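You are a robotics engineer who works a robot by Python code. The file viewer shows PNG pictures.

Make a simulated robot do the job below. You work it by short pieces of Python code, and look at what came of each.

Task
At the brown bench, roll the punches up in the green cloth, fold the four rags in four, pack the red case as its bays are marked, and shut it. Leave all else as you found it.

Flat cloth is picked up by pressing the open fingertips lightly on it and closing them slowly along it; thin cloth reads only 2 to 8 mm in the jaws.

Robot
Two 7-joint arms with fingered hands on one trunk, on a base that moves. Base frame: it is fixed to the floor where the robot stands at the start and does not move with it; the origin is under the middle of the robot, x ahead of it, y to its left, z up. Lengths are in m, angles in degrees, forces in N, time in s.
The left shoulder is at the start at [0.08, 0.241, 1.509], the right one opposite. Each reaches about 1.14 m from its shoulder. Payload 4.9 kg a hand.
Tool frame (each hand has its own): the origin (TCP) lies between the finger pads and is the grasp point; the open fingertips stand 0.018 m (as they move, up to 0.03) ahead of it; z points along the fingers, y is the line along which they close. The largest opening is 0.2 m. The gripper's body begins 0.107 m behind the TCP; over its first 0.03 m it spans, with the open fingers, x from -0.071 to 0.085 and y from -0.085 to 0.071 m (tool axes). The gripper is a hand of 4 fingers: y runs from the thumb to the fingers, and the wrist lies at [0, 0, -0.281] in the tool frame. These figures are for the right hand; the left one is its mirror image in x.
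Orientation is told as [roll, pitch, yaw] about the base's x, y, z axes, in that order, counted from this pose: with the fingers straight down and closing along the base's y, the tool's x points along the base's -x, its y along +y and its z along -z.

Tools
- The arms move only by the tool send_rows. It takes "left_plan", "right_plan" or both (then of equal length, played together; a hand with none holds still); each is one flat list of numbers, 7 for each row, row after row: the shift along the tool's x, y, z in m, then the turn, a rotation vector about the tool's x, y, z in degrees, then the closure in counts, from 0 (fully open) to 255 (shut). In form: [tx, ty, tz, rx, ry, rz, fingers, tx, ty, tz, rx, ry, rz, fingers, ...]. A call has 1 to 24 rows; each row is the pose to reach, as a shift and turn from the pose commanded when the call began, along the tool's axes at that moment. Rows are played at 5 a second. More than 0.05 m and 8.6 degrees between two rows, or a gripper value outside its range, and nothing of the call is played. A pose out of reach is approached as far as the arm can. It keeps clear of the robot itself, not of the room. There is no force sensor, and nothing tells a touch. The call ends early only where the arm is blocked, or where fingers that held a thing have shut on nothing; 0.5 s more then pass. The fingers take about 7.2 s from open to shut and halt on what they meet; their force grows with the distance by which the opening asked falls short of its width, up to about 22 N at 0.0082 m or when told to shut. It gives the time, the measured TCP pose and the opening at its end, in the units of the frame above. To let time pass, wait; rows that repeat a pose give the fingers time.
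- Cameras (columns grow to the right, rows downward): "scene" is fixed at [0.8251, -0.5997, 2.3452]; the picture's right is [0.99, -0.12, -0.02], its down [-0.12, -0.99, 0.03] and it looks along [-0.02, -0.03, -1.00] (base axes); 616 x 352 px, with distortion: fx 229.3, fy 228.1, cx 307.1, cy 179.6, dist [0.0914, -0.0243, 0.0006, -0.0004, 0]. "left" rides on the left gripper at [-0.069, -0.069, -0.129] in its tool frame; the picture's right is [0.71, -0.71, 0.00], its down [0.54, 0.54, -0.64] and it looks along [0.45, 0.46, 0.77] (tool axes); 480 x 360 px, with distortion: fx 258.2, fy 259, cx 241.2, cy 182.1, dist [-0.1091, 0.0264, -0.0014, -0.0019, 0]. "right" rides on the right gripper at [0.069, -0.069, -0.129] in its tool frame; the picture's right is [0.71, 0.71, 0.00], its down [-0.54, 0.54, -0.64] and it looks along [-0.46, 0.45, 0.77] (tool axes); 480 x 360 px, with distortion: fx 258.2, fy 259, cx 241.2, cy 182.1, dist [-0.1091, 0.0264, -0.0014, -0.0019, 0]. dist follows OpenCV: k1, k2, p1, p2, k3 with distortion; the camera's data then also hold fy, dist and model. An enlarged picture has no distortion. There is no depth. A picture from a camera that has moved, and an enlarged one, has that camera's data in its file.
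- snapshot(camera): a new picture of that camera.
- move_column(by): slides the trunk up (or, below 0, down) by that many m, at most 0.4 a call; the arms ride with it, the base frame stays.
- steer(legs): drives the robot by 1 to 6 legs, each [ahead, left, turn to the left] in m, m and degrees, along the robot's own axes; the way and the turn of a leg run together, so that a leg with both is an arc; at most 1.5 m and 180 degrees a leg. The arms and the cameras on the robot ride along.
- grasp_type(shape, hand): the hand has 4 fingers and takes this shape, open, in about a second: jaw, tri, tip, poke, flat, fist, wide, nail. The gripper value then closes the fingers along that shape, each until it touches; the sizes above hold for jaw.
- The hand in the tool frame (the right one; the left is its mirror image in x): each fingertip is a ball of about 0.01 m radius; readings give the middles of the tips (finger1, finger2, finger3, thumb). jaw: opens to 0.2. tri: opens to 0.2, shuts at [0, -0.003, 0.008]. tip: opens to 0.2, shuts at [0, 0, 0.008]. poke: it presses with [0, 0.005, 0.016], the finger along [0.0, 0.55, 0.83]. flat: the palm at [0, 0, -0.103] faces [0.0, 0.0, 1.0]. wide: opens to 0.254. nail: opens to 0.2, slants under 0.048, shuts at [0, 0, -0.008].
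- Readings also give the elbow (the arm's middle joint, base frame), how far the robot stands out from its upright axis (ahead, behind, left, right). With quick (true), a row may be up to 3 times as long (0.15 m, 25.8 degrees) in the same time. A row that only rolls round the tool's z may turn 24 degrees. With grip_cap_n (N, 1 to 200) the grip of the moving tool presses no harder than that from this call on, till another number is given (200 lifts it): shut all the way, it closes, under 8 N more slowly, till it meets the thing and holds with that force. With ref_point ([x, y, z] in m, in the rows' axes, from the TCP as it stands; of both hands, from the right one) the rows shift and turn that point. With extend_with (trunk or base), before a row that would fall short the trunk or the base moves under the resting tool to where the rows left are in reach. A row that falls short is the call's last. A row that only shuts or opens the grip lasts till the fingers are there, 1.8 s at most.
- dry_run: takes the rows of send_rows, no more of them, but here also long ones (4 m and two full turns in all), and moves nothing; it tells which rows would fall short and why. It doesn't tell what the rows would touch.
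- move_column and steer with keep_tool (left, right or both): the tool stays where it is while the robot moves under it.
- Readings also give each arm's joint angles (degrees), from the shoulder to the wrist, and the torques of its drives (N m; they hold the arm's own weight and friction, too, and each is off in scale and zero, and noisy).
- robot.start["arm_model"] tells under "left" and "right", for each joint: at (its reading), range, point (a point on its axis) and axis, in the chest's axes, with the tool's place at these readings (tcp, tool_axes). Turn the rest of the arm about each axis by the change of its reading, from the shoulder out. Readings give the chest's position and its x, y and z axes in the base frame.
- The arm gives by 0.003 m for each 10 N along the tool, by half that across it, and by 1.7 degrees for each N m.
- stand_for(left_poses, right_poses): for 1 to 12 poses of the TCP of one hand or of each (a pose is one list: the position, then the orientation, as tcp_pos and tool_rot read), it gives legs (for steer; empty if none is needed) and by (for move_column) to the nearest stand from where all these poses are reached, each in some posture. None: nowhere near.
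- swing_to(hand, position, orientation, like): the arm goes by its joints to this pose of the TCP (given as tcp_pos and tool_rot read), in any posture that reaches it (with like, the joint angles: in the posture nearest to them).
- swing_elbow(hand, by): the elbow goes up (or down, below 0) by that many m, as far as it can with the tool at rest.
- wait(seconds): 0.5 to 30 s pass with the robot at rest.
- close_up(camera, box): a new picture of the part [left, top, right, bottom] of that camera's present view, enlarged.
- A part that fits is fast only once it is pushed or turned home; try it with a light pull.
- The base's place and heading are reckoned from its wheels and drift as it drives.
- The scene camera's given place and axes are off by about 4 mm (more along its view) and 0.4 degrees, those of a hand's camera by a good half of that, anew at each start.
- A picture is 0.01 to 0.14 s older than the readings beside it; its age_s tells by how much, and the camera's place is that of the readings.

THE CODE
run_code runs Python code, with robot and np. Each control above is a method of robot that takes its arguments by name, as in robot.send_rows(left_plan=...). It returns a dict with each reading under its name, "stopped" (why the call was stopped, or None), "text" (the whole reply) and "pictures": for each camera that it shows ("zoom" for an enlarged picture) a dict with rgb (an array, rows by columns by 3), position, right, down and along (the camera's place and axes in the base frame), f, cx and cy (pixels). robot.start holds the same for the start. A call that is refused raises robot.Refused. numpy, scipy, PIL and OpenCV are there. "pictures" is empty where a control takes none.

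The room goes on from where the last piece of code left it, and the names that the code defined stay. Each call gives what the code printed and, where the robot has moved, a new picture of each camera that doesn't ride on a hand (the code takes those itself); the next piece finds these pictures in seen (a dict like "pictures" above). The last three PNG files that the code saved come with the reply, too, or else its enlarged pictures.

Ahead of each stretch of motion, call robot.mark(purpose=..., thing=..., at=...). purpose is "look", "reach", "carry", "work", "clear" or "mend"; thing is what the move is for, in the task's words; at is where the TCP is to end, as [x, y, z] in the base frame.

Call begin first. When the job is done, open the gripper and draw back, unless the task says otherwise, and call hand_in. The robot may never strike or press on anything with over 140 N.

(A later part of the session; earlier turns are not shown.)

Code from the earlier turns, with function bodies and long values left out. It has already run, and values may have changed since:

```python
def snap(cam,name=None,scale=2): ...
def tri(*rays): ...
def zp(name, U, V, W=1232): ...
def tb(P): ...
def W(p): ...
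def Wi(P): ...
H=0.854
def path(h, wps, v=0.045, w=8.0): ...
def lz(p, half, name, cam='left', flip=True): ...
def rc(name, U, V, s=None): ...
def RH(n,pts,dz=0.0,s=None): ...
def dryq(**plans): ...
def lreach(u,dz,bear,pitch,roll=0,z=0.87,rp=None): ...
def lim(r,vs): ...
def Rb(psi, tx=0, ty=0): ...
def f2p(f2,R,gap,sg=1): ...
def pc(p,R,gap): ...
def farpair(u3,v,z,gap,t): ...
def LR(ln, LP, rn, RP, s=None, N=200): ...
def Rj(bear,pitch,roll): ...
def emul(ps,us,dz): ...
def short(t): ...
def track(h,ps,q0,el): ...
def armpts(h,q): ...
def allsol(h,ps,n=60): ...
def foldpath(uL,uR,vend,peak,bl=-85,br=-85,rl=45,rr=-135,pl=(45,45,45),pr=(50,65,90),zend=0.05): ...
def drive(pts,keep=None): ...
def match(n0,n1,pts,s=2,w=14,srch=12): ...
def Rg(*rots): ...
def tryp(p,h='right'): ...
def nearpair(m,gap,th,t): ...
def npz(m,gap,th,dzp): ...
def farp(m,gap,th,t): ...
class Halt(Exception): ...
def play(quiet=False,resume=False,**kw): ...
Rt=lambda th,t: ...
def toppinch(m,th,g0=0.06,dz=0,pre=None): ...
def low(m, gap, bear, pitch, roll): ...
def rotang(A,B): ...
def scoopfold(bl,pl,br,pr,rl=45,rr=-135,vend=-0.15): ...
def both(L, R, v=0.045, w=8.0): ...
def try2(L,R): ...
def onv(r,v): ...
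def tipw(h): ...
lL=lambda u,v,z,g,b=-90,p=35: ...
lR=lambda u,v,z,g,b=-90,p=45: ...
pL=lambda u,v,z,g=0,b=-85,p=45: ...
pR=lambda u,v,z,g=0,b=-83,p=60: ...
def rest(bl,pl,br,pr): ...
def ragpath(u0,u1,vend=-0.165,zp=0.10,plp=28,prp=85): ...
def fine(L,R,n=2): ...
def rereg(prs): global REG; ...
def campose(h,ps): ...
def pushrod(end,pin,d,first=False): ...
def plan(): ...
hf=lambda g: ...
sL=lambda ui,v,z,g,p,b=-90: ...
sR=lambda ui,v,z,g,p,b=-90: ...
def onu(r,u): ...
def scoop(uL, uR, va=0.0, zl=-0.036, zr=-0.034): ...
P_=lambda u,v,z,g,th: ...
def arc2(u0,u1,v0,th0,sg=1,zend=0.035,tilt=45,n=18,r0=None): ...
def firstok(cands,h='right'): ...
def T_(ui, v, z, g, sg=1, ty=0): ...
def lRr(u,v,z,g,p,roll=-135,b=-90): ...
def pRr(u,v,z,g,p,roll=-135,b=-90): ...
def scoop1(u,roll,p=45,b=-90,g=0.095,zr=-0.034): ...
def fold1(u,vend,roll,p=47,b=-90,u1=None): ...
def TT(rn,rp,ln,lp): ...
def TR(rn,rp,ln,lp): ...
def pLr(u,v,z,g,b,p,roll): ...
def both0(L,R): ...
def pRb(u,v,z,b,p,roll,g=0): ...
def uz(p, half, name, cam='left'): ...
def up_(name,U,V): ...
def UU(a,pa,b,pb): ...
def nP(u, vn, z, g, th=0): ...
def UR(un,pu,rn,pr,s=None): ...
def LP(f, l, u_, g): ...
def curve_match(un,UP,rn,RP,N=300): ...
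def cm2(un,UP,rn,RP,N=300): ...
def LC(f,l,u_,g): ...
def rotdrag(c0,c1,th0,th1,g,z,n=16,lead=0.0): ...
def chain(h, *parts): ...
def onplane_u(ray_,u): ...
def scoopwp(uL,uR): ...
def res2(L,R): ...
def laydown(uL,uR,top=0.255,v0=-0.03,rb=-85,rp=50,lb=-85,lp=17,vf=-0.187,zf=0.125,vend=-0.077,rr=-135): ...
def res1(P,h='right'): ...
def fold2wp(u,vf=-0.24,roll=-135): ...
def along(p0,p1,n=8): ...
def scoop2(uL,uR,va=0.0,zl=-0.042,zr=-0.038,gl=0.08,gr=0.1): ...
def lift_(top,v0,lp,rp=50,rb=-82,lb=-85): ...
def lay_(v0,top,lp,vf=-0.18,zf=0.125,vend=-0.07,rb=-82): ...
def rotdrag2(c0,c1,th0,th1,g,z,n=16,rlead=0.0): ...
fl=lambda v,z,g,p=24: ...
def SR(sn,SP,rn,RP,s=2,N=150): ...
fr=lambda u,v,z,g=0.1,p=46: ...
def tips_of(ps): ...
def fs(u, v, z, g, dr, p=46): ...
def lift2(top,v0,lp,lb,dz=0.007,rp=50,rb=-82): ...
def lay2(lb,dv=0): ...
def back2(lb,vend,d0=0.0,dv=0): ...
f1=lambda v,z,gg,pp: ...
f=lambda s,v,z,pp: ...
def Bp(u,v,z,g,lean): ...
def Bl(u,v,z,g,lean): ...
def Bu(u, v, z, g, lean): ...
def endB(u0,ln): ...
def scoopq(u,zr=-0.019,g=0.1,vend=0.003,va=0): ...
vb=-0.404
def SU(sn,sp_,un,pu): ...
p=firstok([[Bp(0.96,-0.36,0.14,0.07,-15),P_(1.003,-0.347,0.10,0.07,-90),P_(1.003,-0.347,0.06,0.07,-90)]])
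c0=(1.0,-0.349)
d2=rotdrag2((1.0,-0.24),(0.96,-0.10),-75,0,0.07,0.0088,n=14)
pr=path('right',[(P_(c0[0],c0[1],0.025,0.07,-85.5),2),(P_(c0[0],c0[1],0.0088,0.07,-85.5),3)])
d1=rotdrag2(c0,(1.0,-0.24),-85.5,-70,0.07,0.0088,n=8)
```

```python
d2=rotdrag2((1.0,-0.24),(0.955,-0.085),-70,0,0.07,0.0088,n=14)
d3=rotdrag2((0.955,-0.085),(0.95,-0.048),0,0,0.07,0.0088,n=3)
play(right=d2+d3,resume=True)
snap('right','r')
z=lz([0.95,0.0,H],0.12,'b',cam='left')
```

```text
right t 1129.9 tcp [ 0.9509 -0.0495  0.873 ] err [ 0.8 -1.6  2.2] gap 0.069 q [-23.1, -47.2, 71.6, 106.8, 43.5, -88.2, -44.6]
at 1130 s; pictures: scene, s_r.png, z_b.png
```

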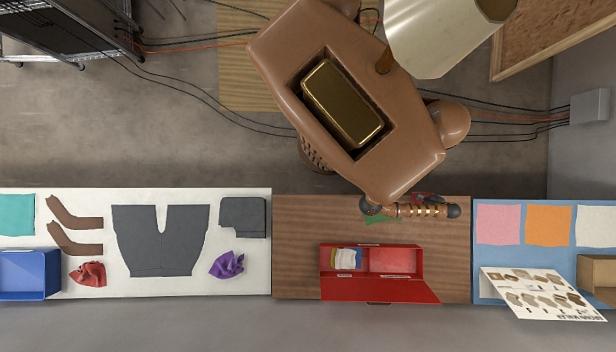

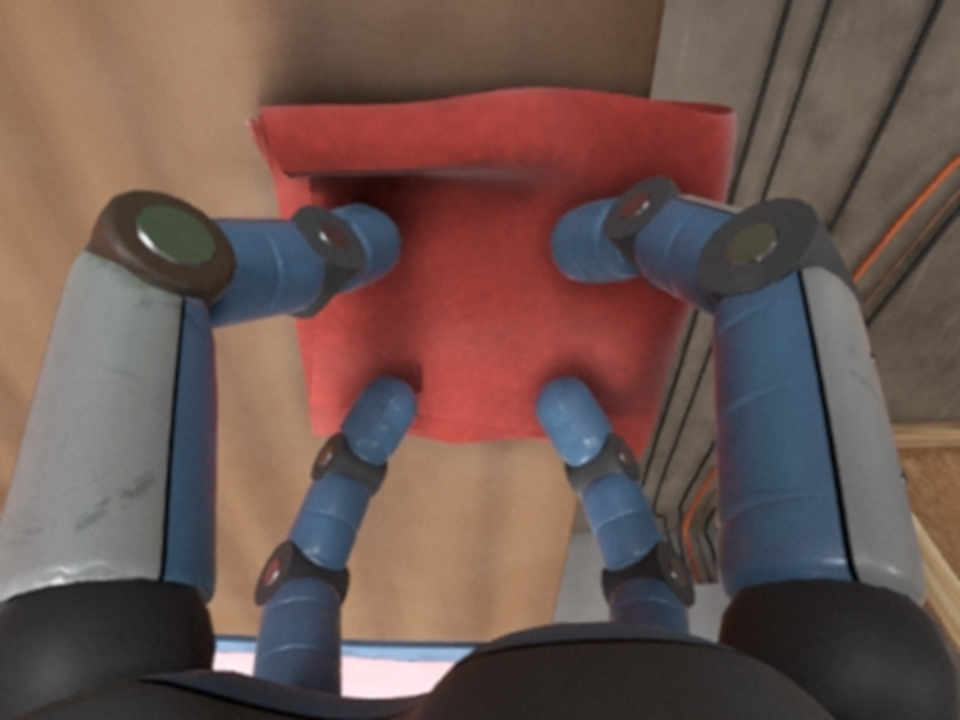

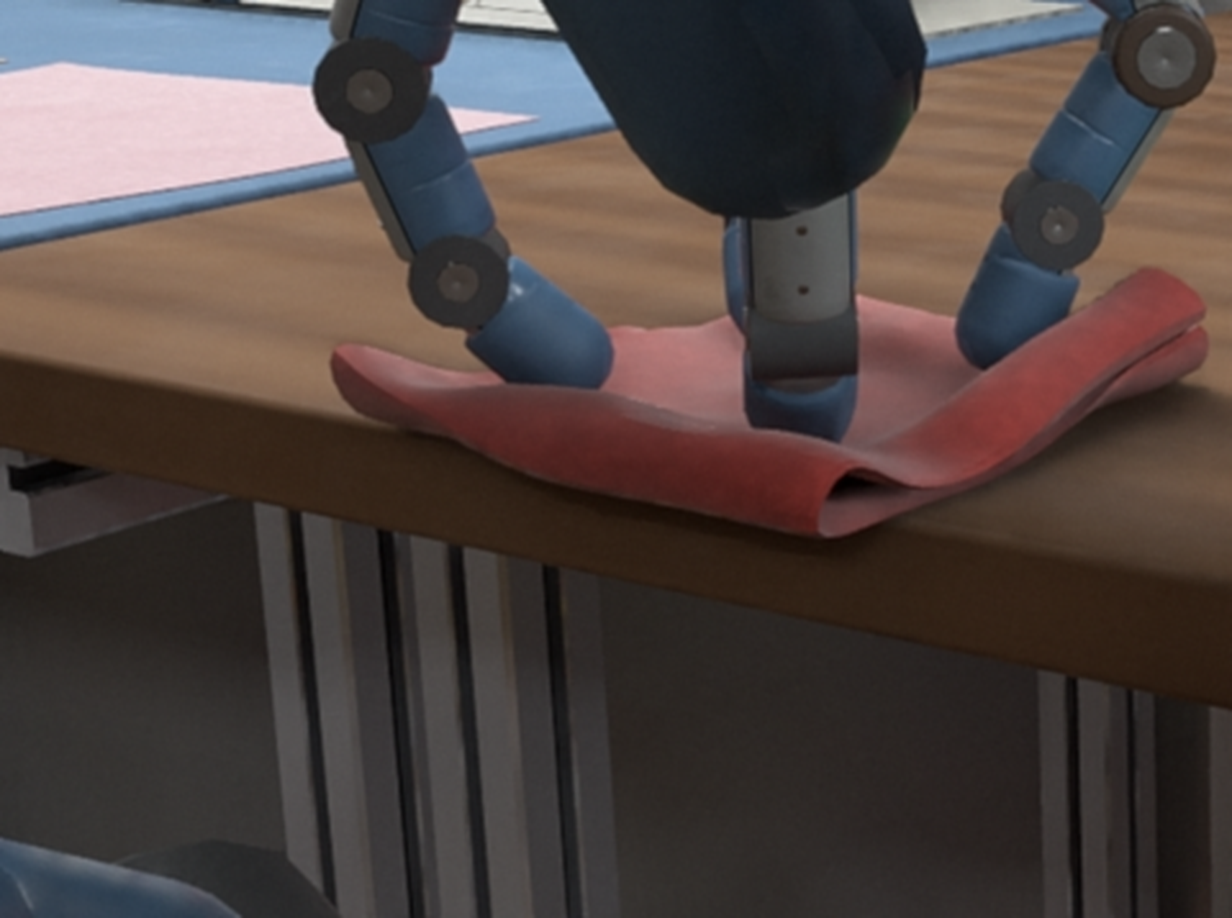

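```python
o=RH('r',[(737,115,0.008),(693,305,0.008),(643,455,0.015),(651,95,0),(663,5,0),(572,520,0),(557,615,0),(262,107,0.02),(311,433,0.004)],0,2)
```

```text
(737, 115, 0.008) [0.8839 0.0175]
(693, 305, 0.008) [0.9428 0.0196]
(643, 455, 0.015) [1.0092 0.0144]
(651, 95, 0) [ 0.8815 -0.0038]
(663, 5, 0) [ 0.8605 -0.0043]
(572, 520, 0) [ 1.0778 -0.0047]
(557, 615, 0) [ 1.1909 -0.0018]
(262, 107, 0.02) [ 0.8792 -0.1   ]
(311, 433, 0.004) [ 1.0085 -0.1209]
at 1130 s; pictures: none, as the robot has not moved
```

```python
uq=0.9465
robot.mark(purpose='reach',thing='red rag, by its fold',at=list(scoopq(uq,-0.021,0.1,va=-0.003)[-1][0][0]))
sq=scoopq(uq,-0.021,0.1,va=-0.003)
p=firstok([[(P_(0.95,-0.048,0.06,0.07,0),3),sq[0]]])
print(tryp(path('right',[(P_(0.95,-0.048,0.06,0.07,0),1)]+[s[0] if isinstance(s,tuple) else s for s in sq])))
play(right=p,resume=True)
snap('right','r')
z=lz([0.95,0.0,H],0.12,'b',cam='left')
```

```text
cand 0 6
True
right t 1132.0 tcp [0.9473 0.0175 0.9308] err [ 0.7 -0.3 -0.7] gap 0.0888 q [-26.8, -48.2, 60.7, 124.5, 21.8, -101.8, -24.6]
at 1132 s; pictures: scene, s_r.png, z_b.png
```

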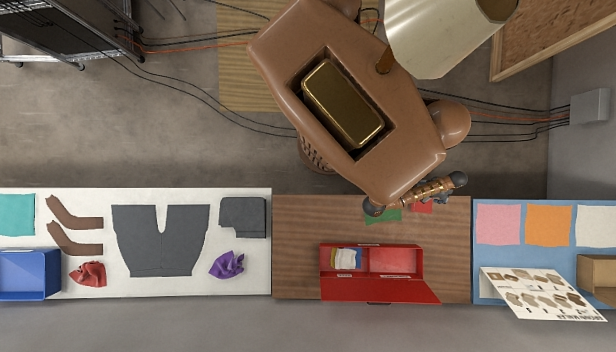

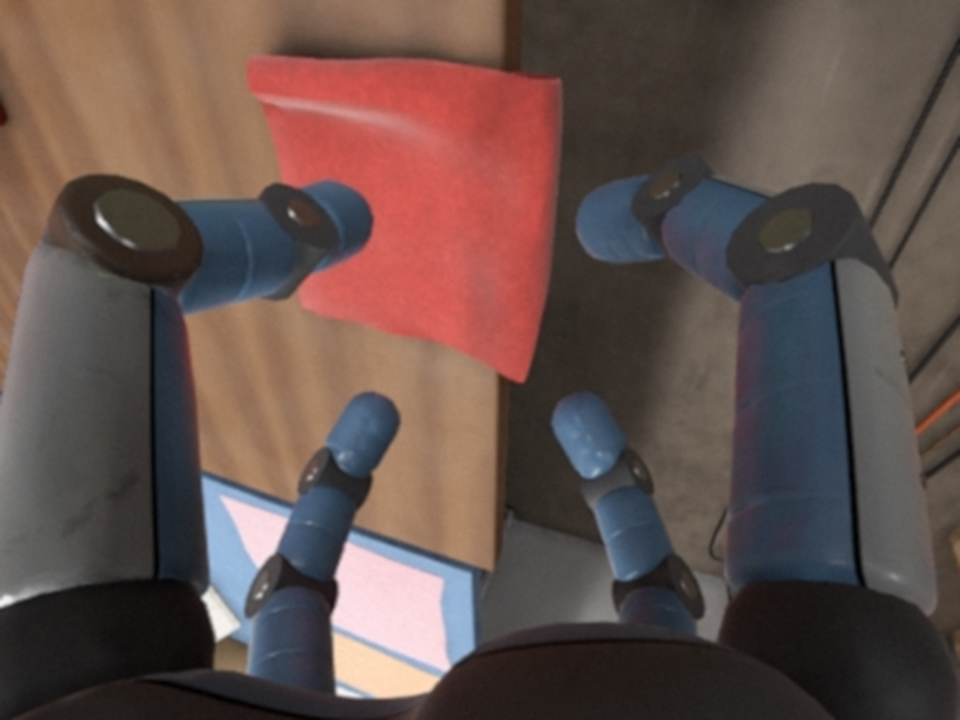

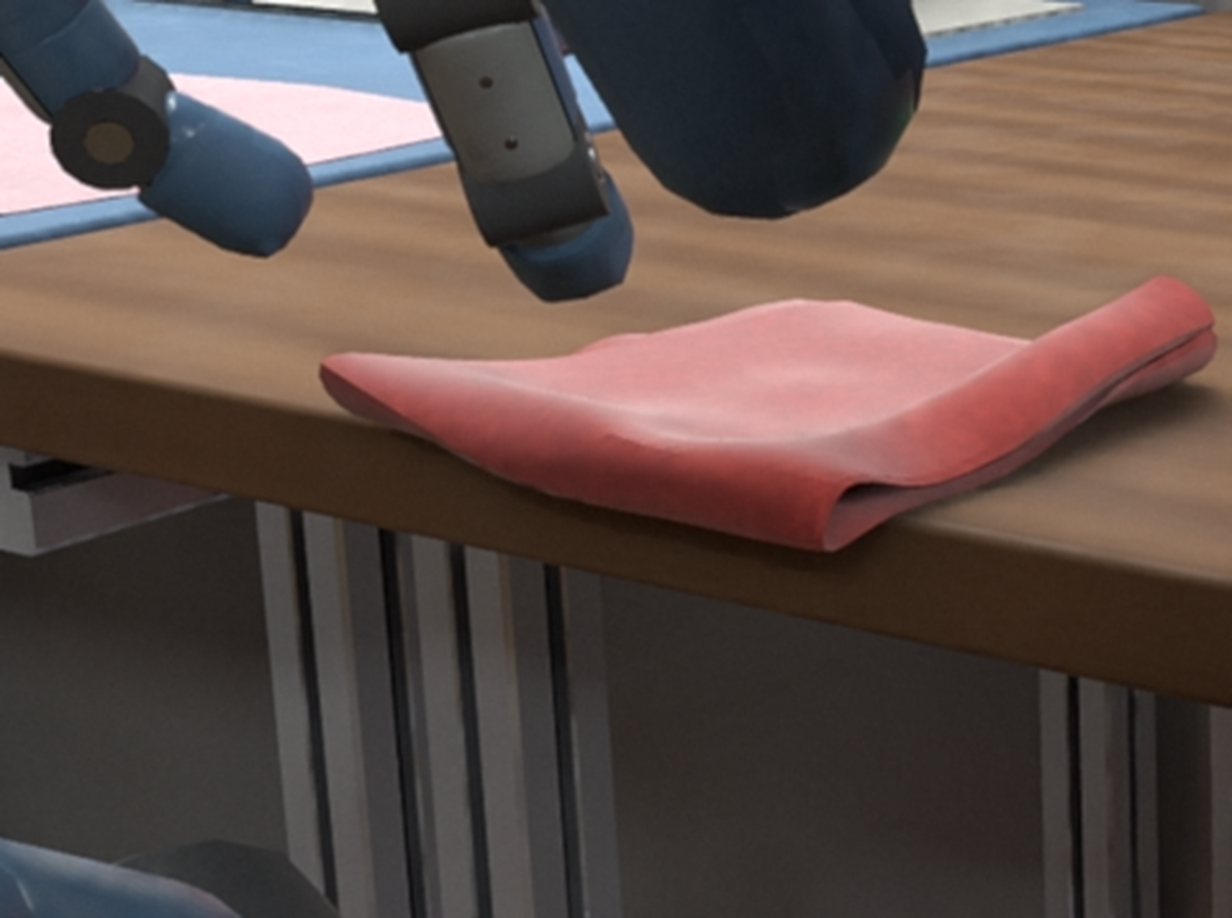

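```python
p=path('right',sq[1:5])
play(right=p,resume=True,grip_cap_n=12)
z=lz([0.95,0.0,H],0.12,'b',cam='left')
snap('right','r')
```

```text
right t 1134.9 tcp [ 0.9468 -0.0066  0.8748] err [ 0.3  0.4 -0.8] gap 0.0714 q [-35.6, -46.8, 48.1, 113.8, -3.2, -105.0, -12.8]
at 1135 s; pictures: scene, z_b.png, s_r.png
```

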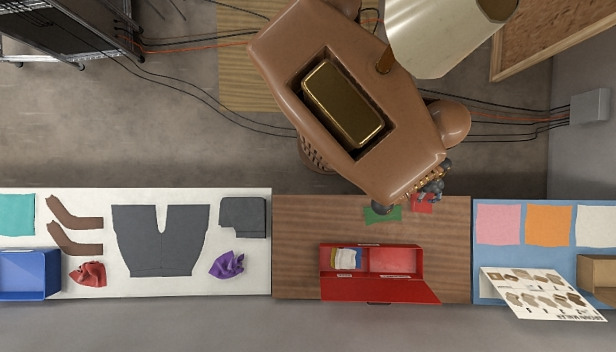

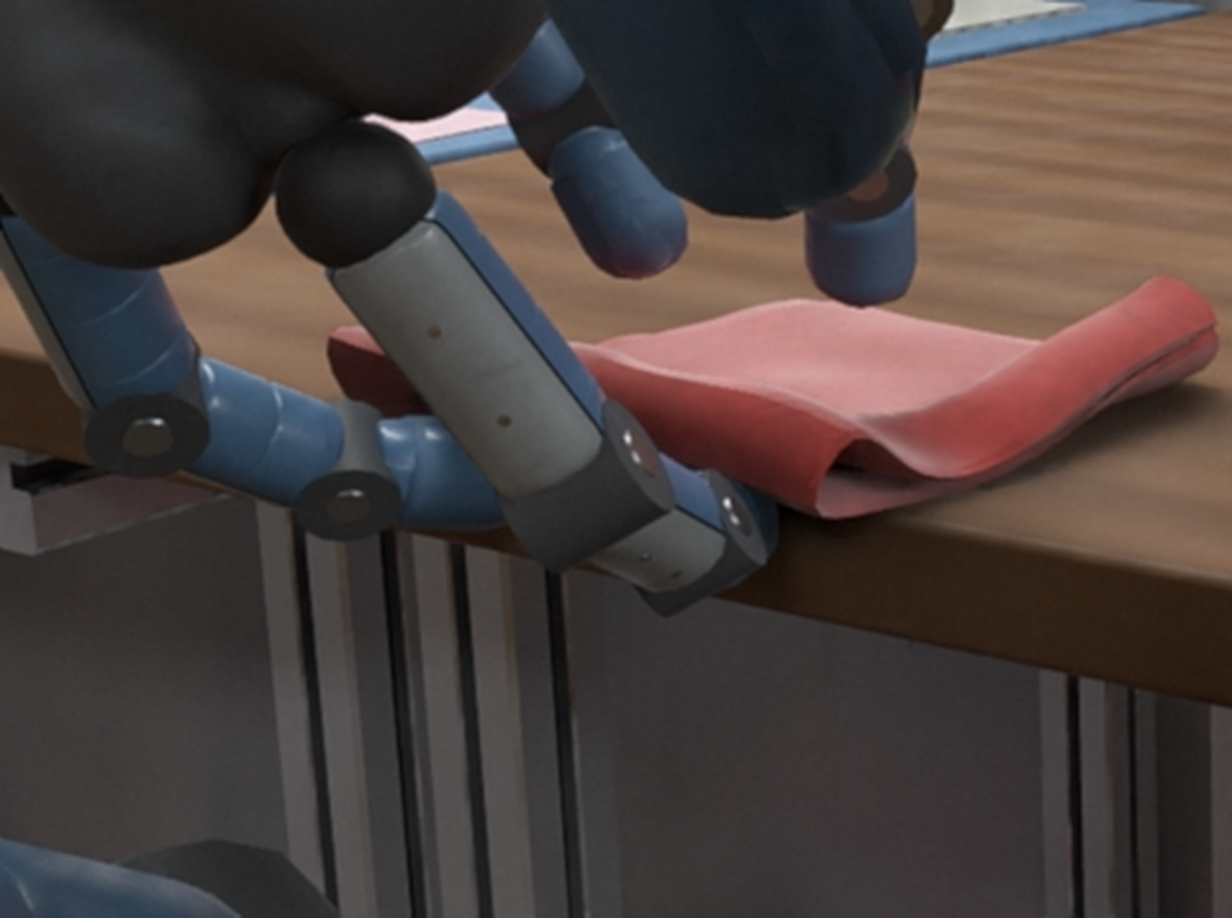

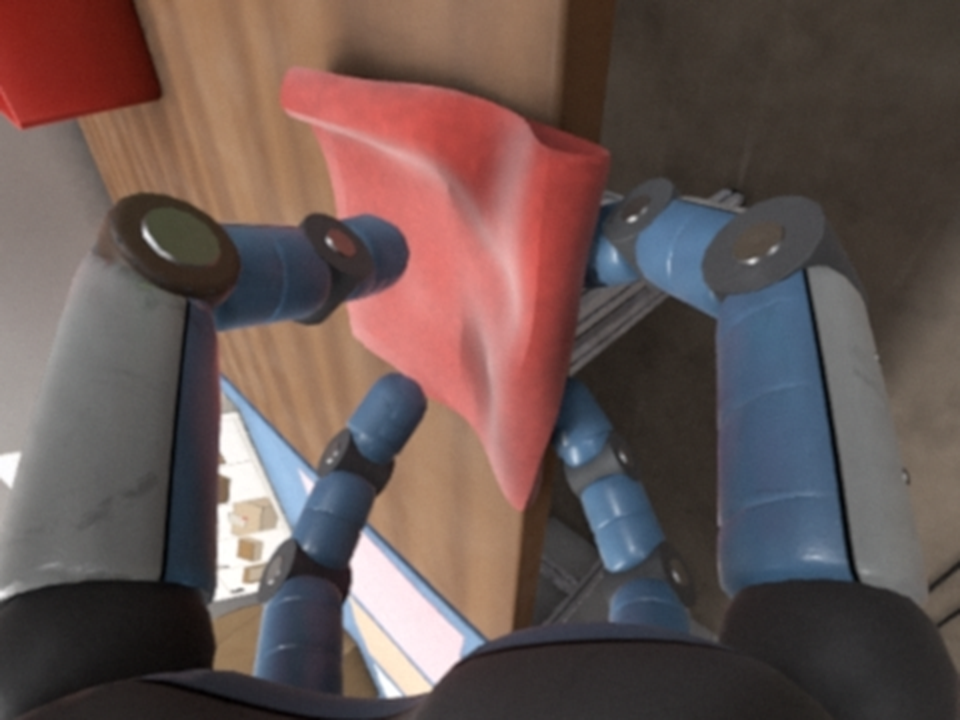

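```python
p=path('right',sq[5:])
play(right=p,resume=True,grip_cap_n=12)
z=lz([0.95,0.0,H],0.12,'b',cam='left')
snap('right','r')
```

```text
right t 1138.1 tcp [0.9473 0.0003 0.8776] err [ 0.8 -0.2 -0.3] gap 0.0 q [-35.2, -46.5, 48.6, 114.8, -2.0, -105.2, -13.4]
at 1138 s; pictures: scene, z_b.png, s_r.png
```

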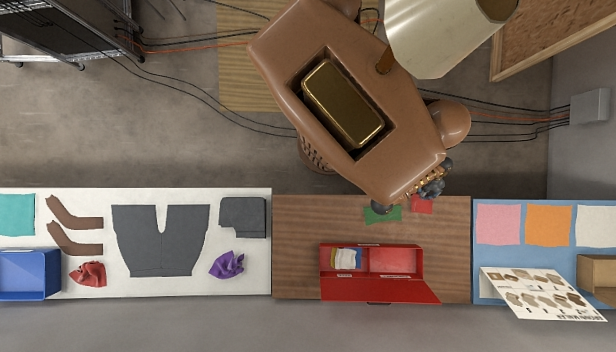

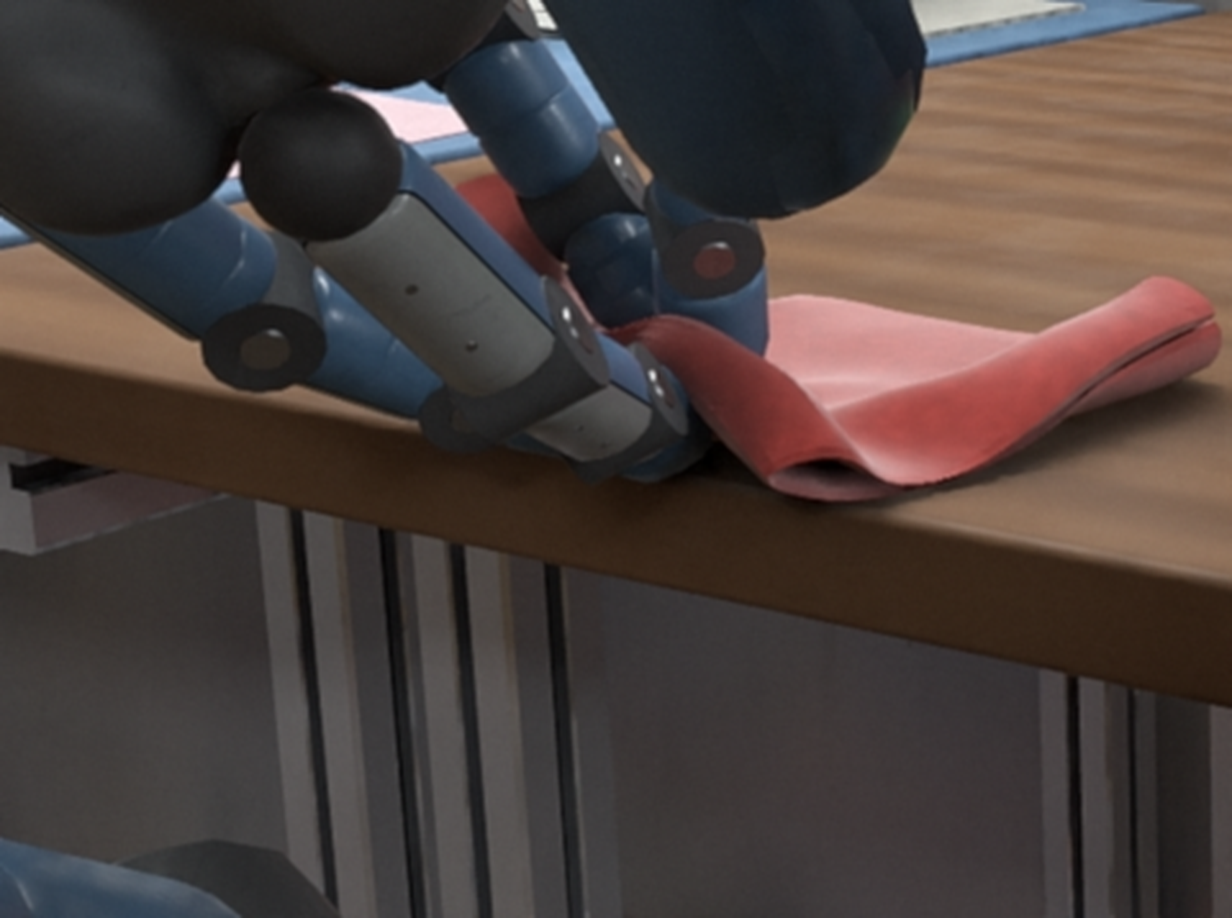

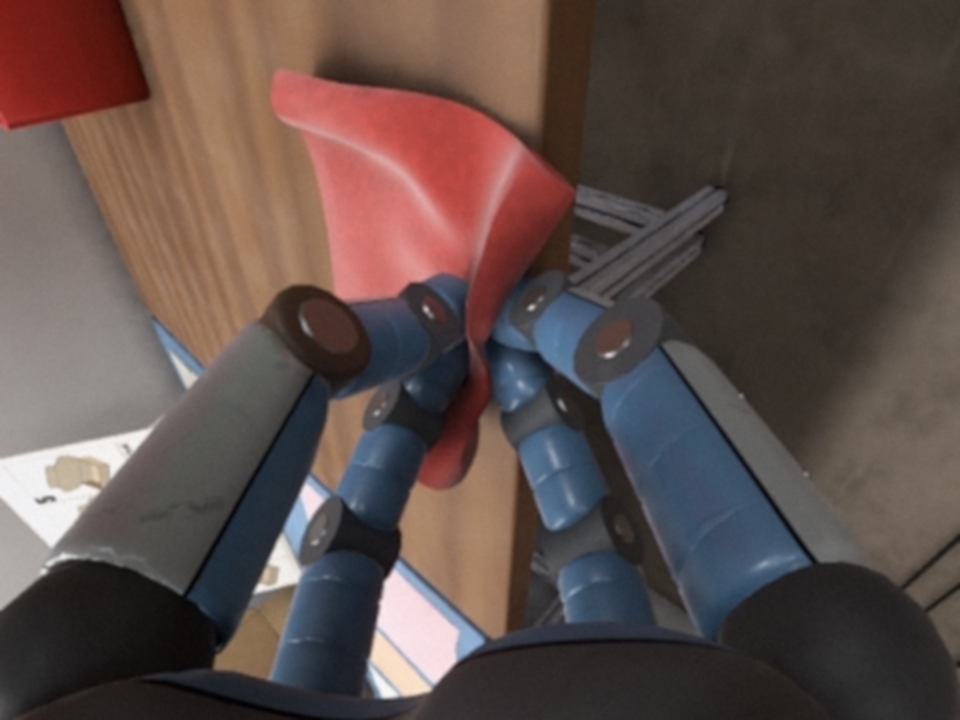

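```python
robot.mark(purpose='carry',thing='red rag into the RAGS bay',at=list(Bp(0.45,vb,0.068,0,34)[0]))
p=firstok([[(pRr(uq,-0.022,0.06,0,56),4)]])
play(right=p,resume=True,grip_cap_n=12)
z=lz([0.95,-0.03,H+0.03],0.12,'b',cam='left')
snap('right','r')
```

```text
cand 0 4
right t 1139.8 tcp [ 0.9463 -0.0172  0.9204] err [-0.1  0.4 -0.2] gap 0.0 q [-31.0, -50.2, 55.1, 121.5, 8.9, -103.6, -19.4]
at 1140 s; pictures: scene, z_b.png, s_r.png
```

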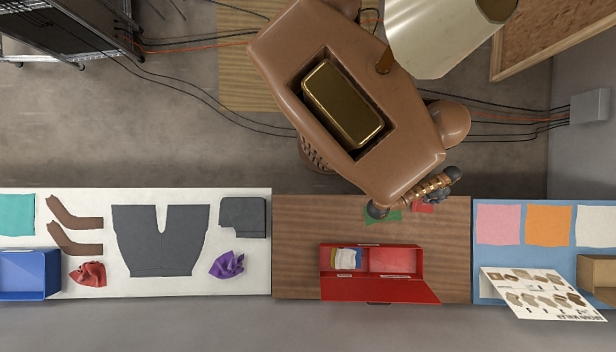

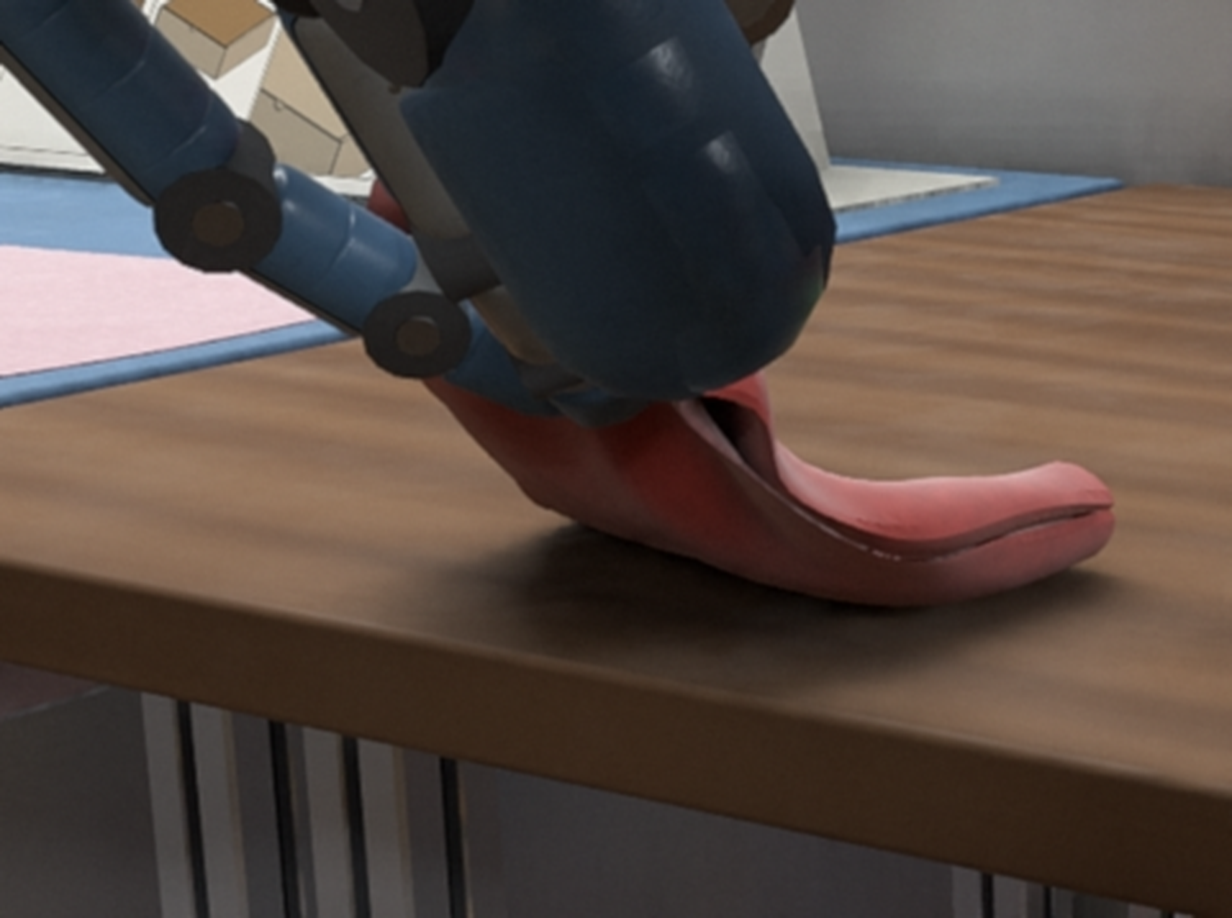

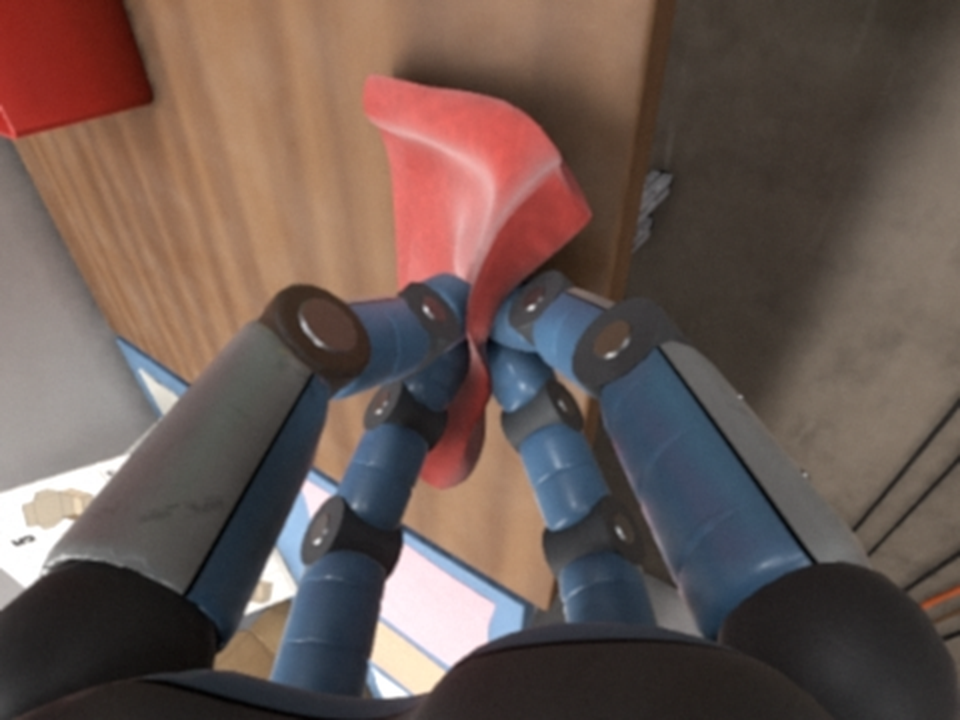

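```python
p=firstok([[(pRr(uq,-0.06,0.12,0,72),4),(pRr(uq-0.01,-0.085,0.175,0,86),3)]])
play(right=p,resume=True,grip_cap_n=12)
z=lz([0.94,-0.085,H+0.12],0.14,'b',cam='left')
snap('right','r')
```

```text
cand 0 7
right t 1141.8 tcp [ 0.9366 -0.0852  1.036 ] err [ 0.  -0.7 -1. ] gap 0.0 q [-24.2, -55.5, 84.3, 120.1, 53.1, -102.6, -41.1]
at 1143 s; pictures: scene, z_b.png, s_r.png
```

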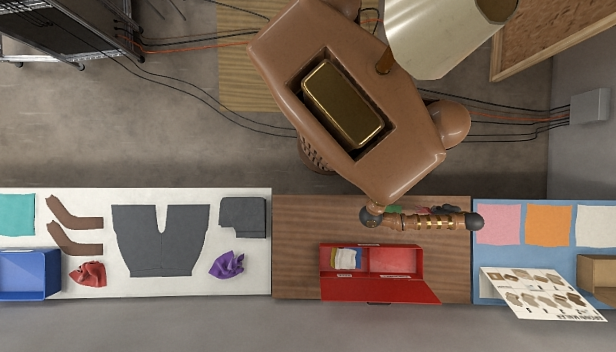

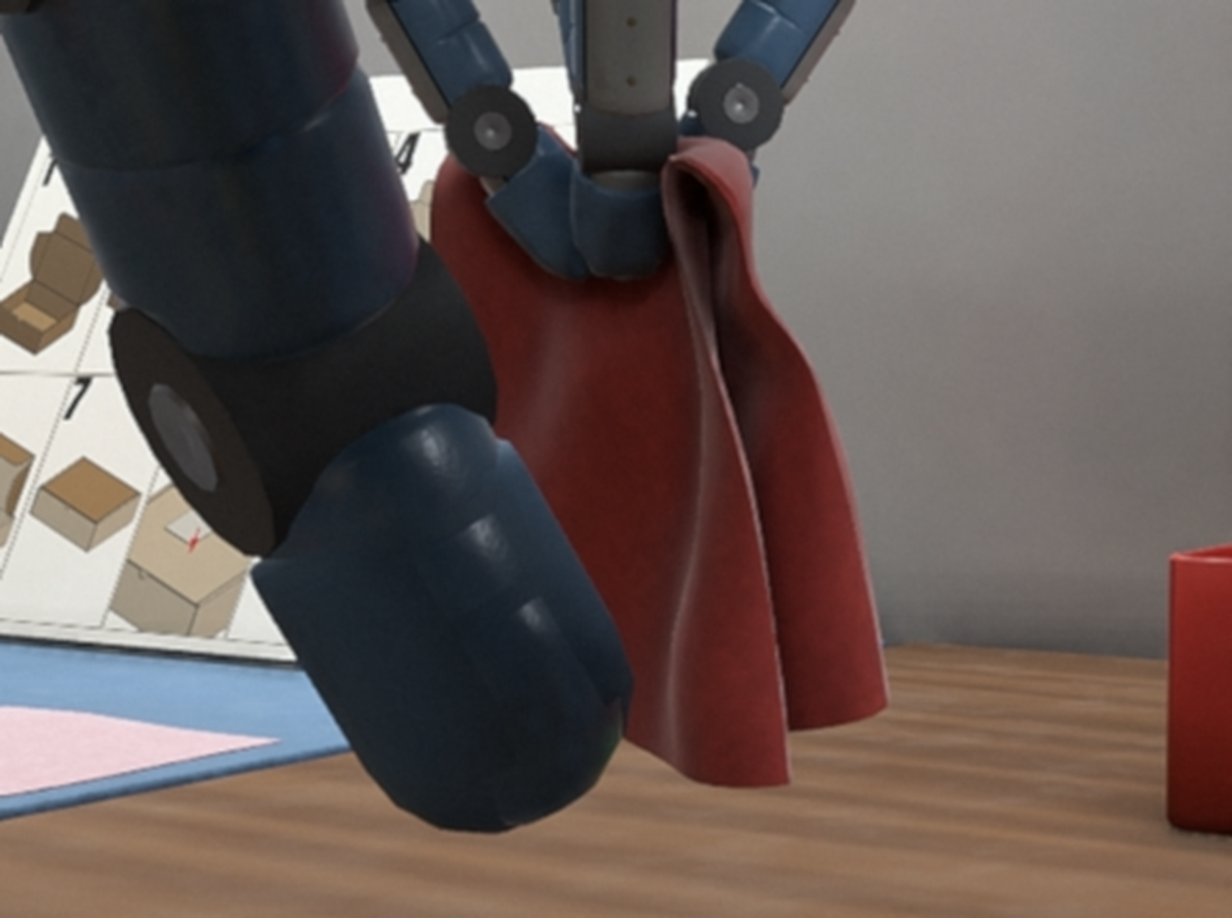

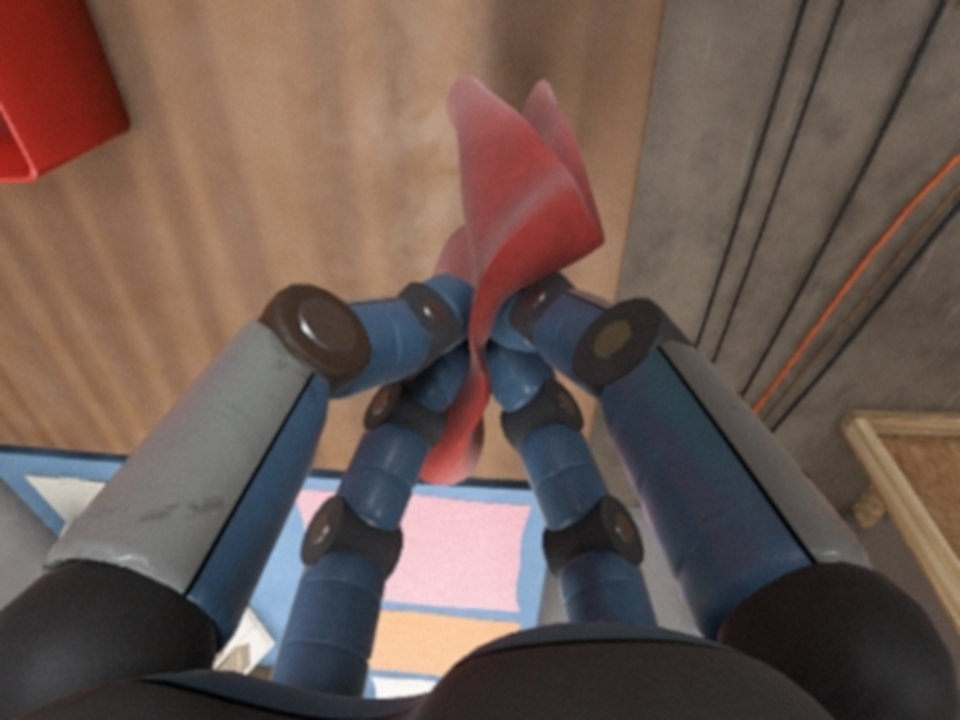

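```python
def LR(ln,lp,rn,pr,s=2):
    X,e=tri(zp(ln,*lp),rc(rn,pr[0],pr[1],s));X=Wi(X)-[0,0,H];print(X.round(4),round(e[0],4));return X
LR('b',(888,705),'r',(465,77));LR('b',(788,782),'r',(543,80));LR('b',(668,165),'r',(604,240))
z=lz([0.94,-0.085,H+0.12],0.2,'a',cam='scene')
```

```text
[ 0.8797 -0.1008  0.0662] 0.0011
[ 0.883  -0.0665  0.0534] 0.0007
[ 0.899  -0.0524  0.1822] 0.0003
at 1144 s; pictures: z_a.png
```

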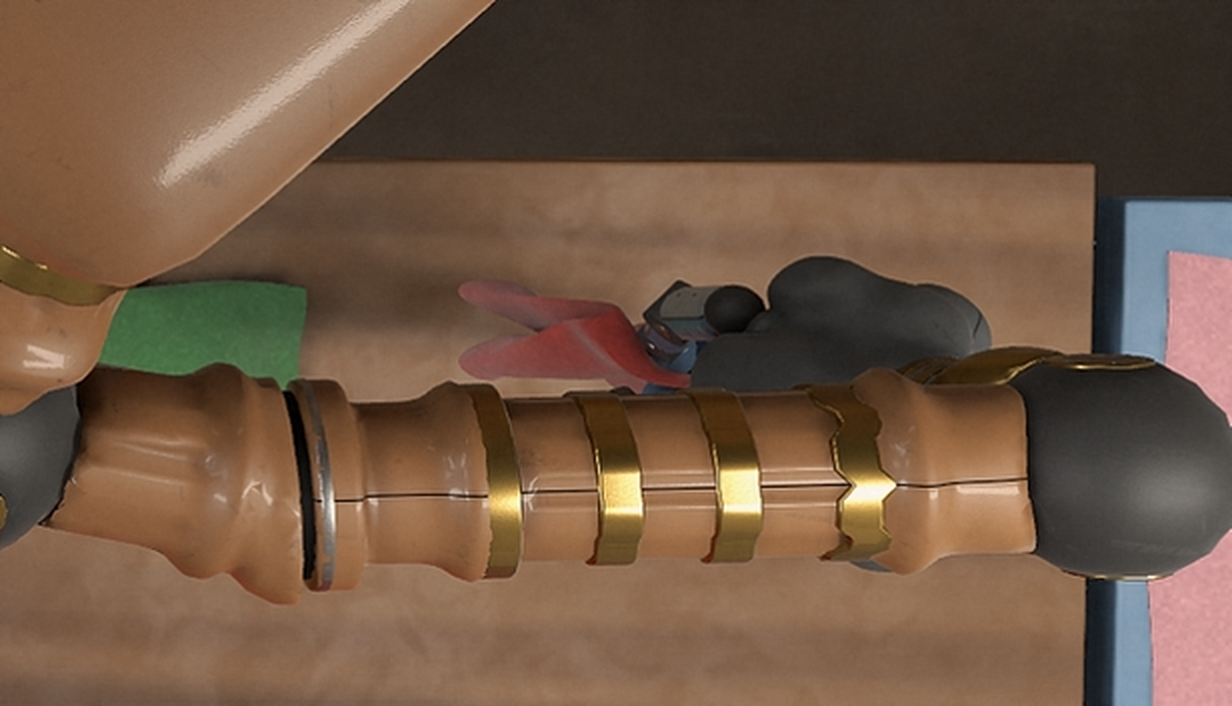

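```python
p=firstok([[pRr(0.90,-0.17,0.235,0,90,-135,-110),Bp(0.74,-0.385,0.235,0,15),(Bp(0.665,vb,0.19,0,32),4),(Bp(0.635,vb,0.155,0,36),3),(Bp(0.575,vb,0.125,0,36),4)]])
play(right=p,resume=True,grip_cap_n=12)
z=lz([0.58,-0.4,H+0.05],0.25,'a',cam='scene')
snap('right','r')
```

```text
cand 0 23
right t 1149.5 tcp [ 0.5705 -0.4041  0.985 ] err [ 0.2 -0.1 -0.5] gap 0.0 q [-3.4, -48.9, 123.0, 60.7, 75.0, -89.9, -41.4]
at 1150 s; pictures: scene, z_a.png, s_r.png
```

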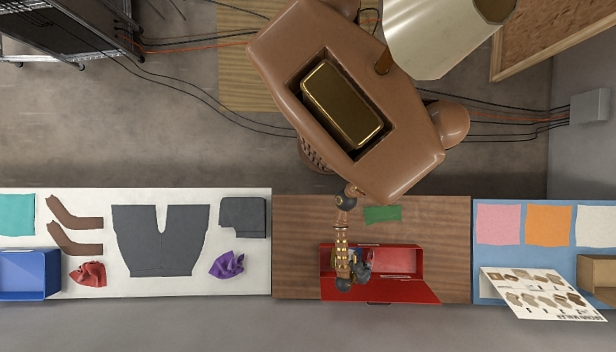

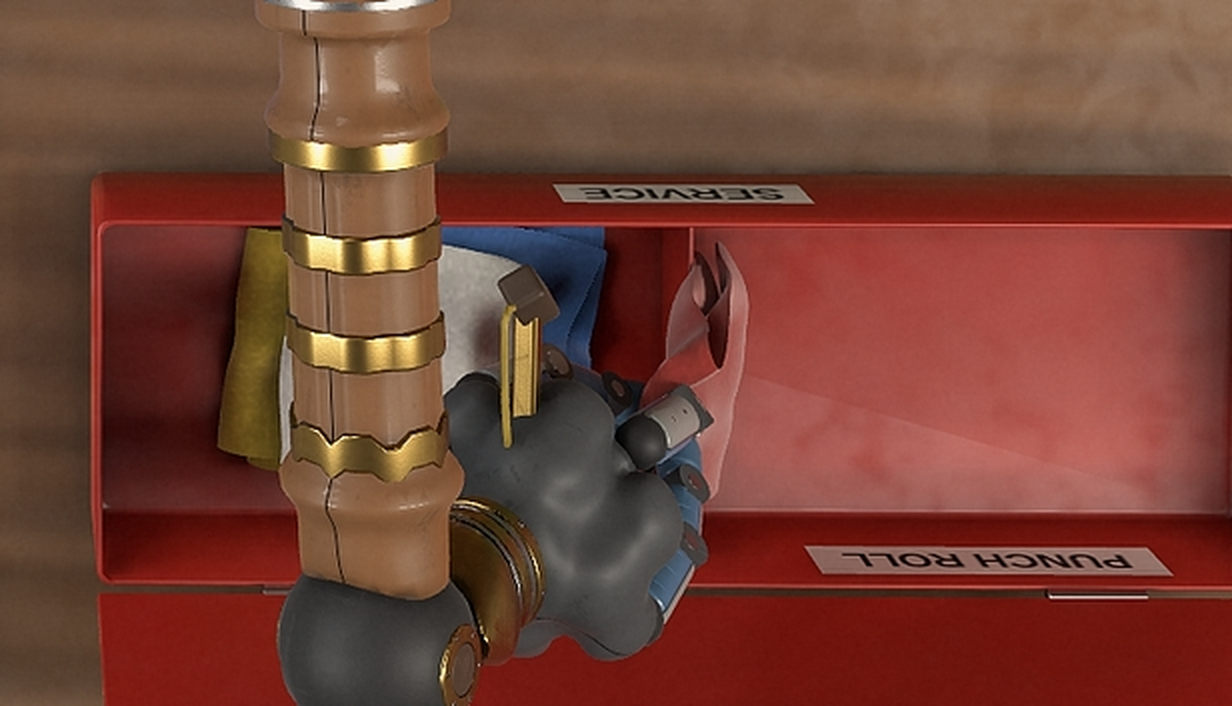

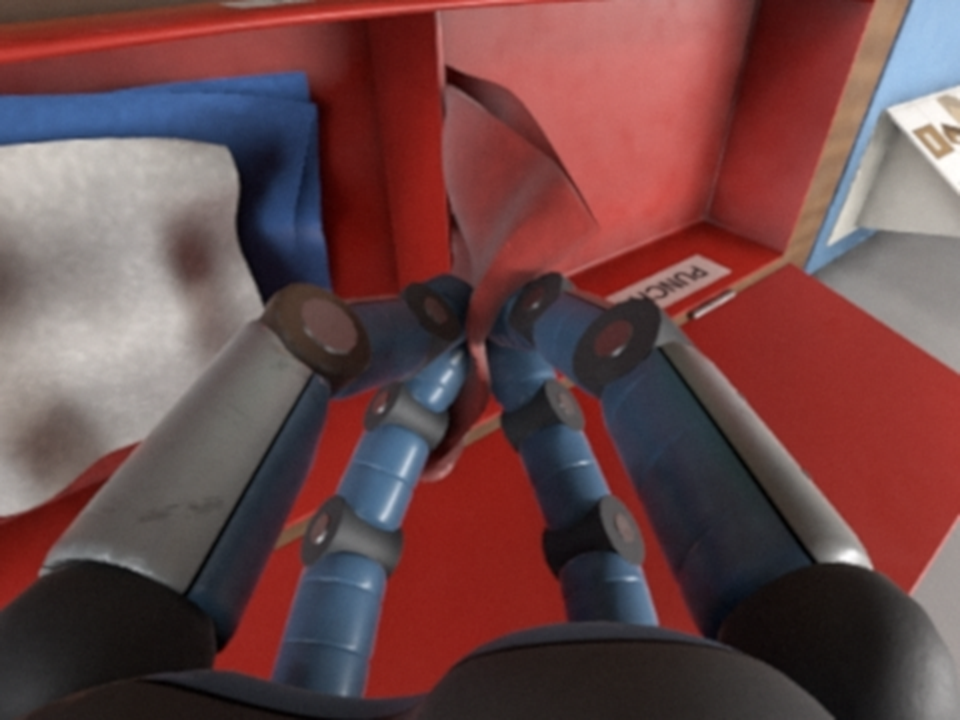

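```python
p=firstok([[(Bp(0.53,vb,0.095,0,38),4),(Bp(0.50,vb,0.078,0,38),3)]])
play(right=p,resume=True,grip_cap_n=12)
z=lz([0.55,-0.4,H+0.05],0.25,'a',cam='scene')
snap('right','r')
```

```text
cand 0 7
right t 1151.4 tcp [ 0.4948 -0.4048  0.9376] err [-0.4 -0.8 -0.7] gap 0.0 q [-5.5, -52.6, 124.7, 41.6, 78.8, -88.0, -57.3]
at 1151 s; pictures: scene, z_a.png, s_r.png
```

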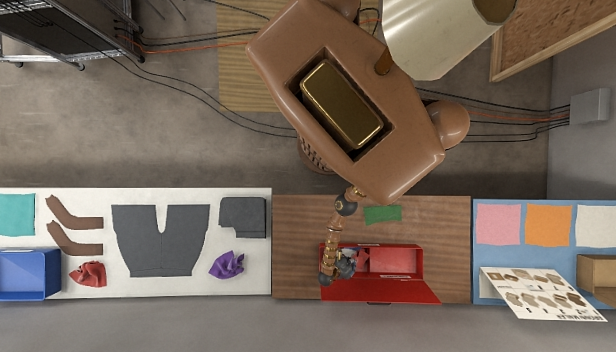

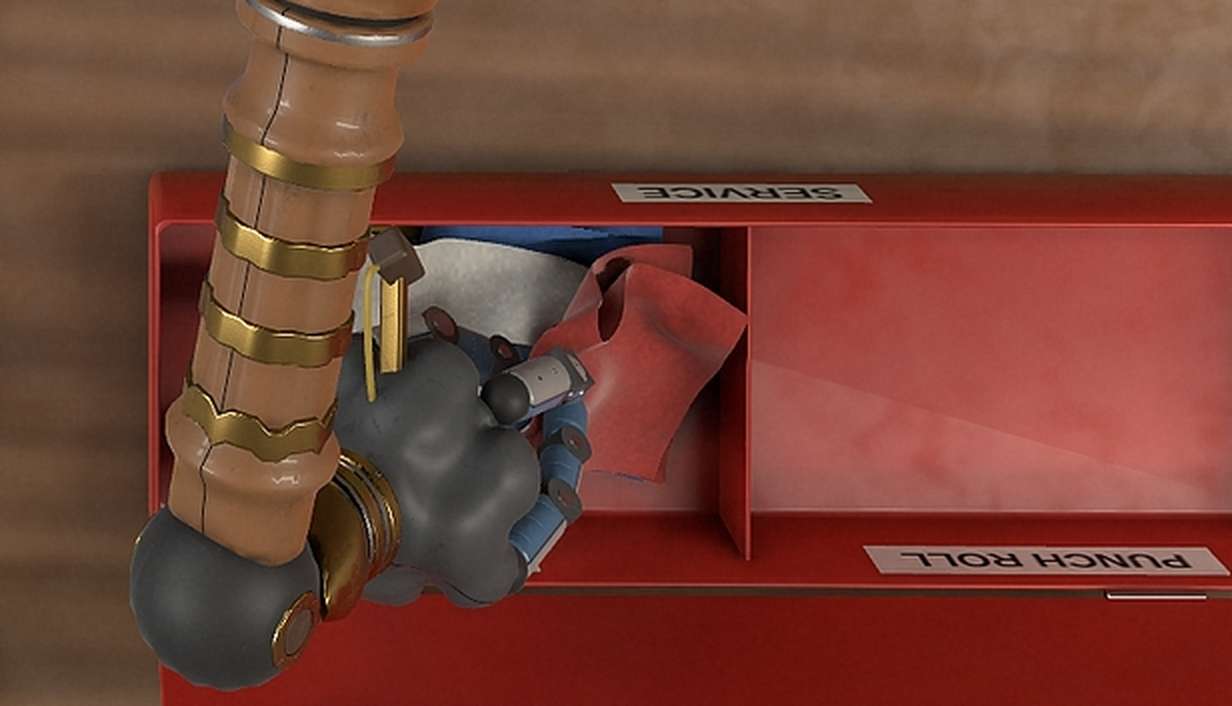

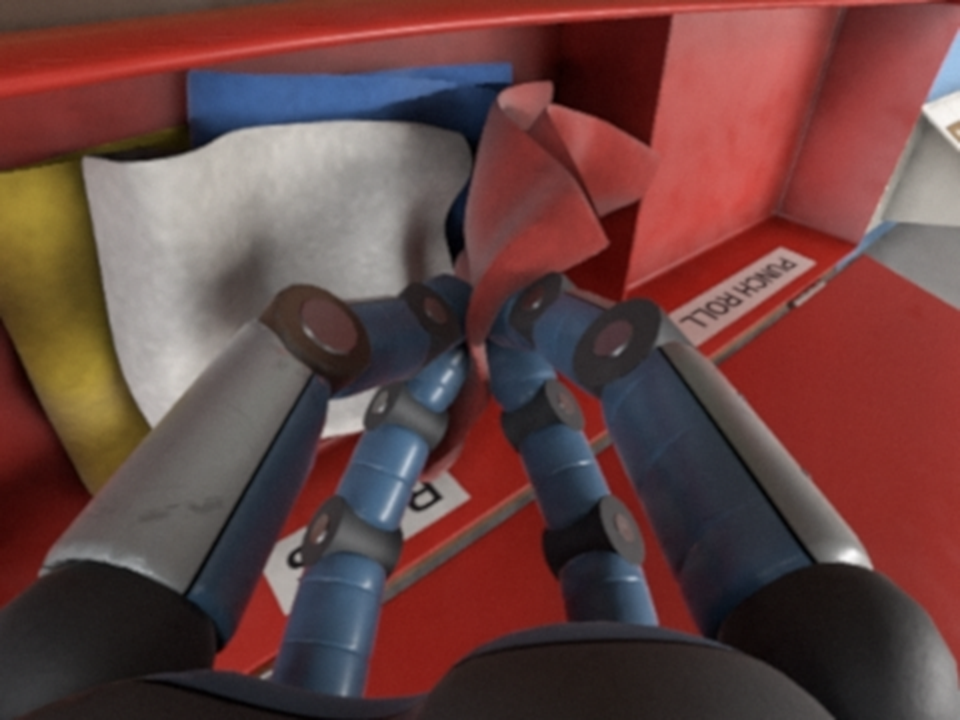

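```python
p=firstok([[(Bp(0.45,vb,0.066,0,37),5)]])
play(right=p,resume=True,grip_cap_n=12)
z=lz([0.55,-0.4,H+0.05],0.25,'a',cam='scene')
snap('right','r')
```

```text
cand 0 5
right t 1153.0 tcp [ 0.4445 -0.4047  0.9256] err [-0.8 -0.6 -0.8] gap 0.0 q [-8.9, -57.4, 125.4, 26.8, 80.4, -87.3, -67.0]
at 1153 s; pictures: scene, z_a.png, s_r.png
```

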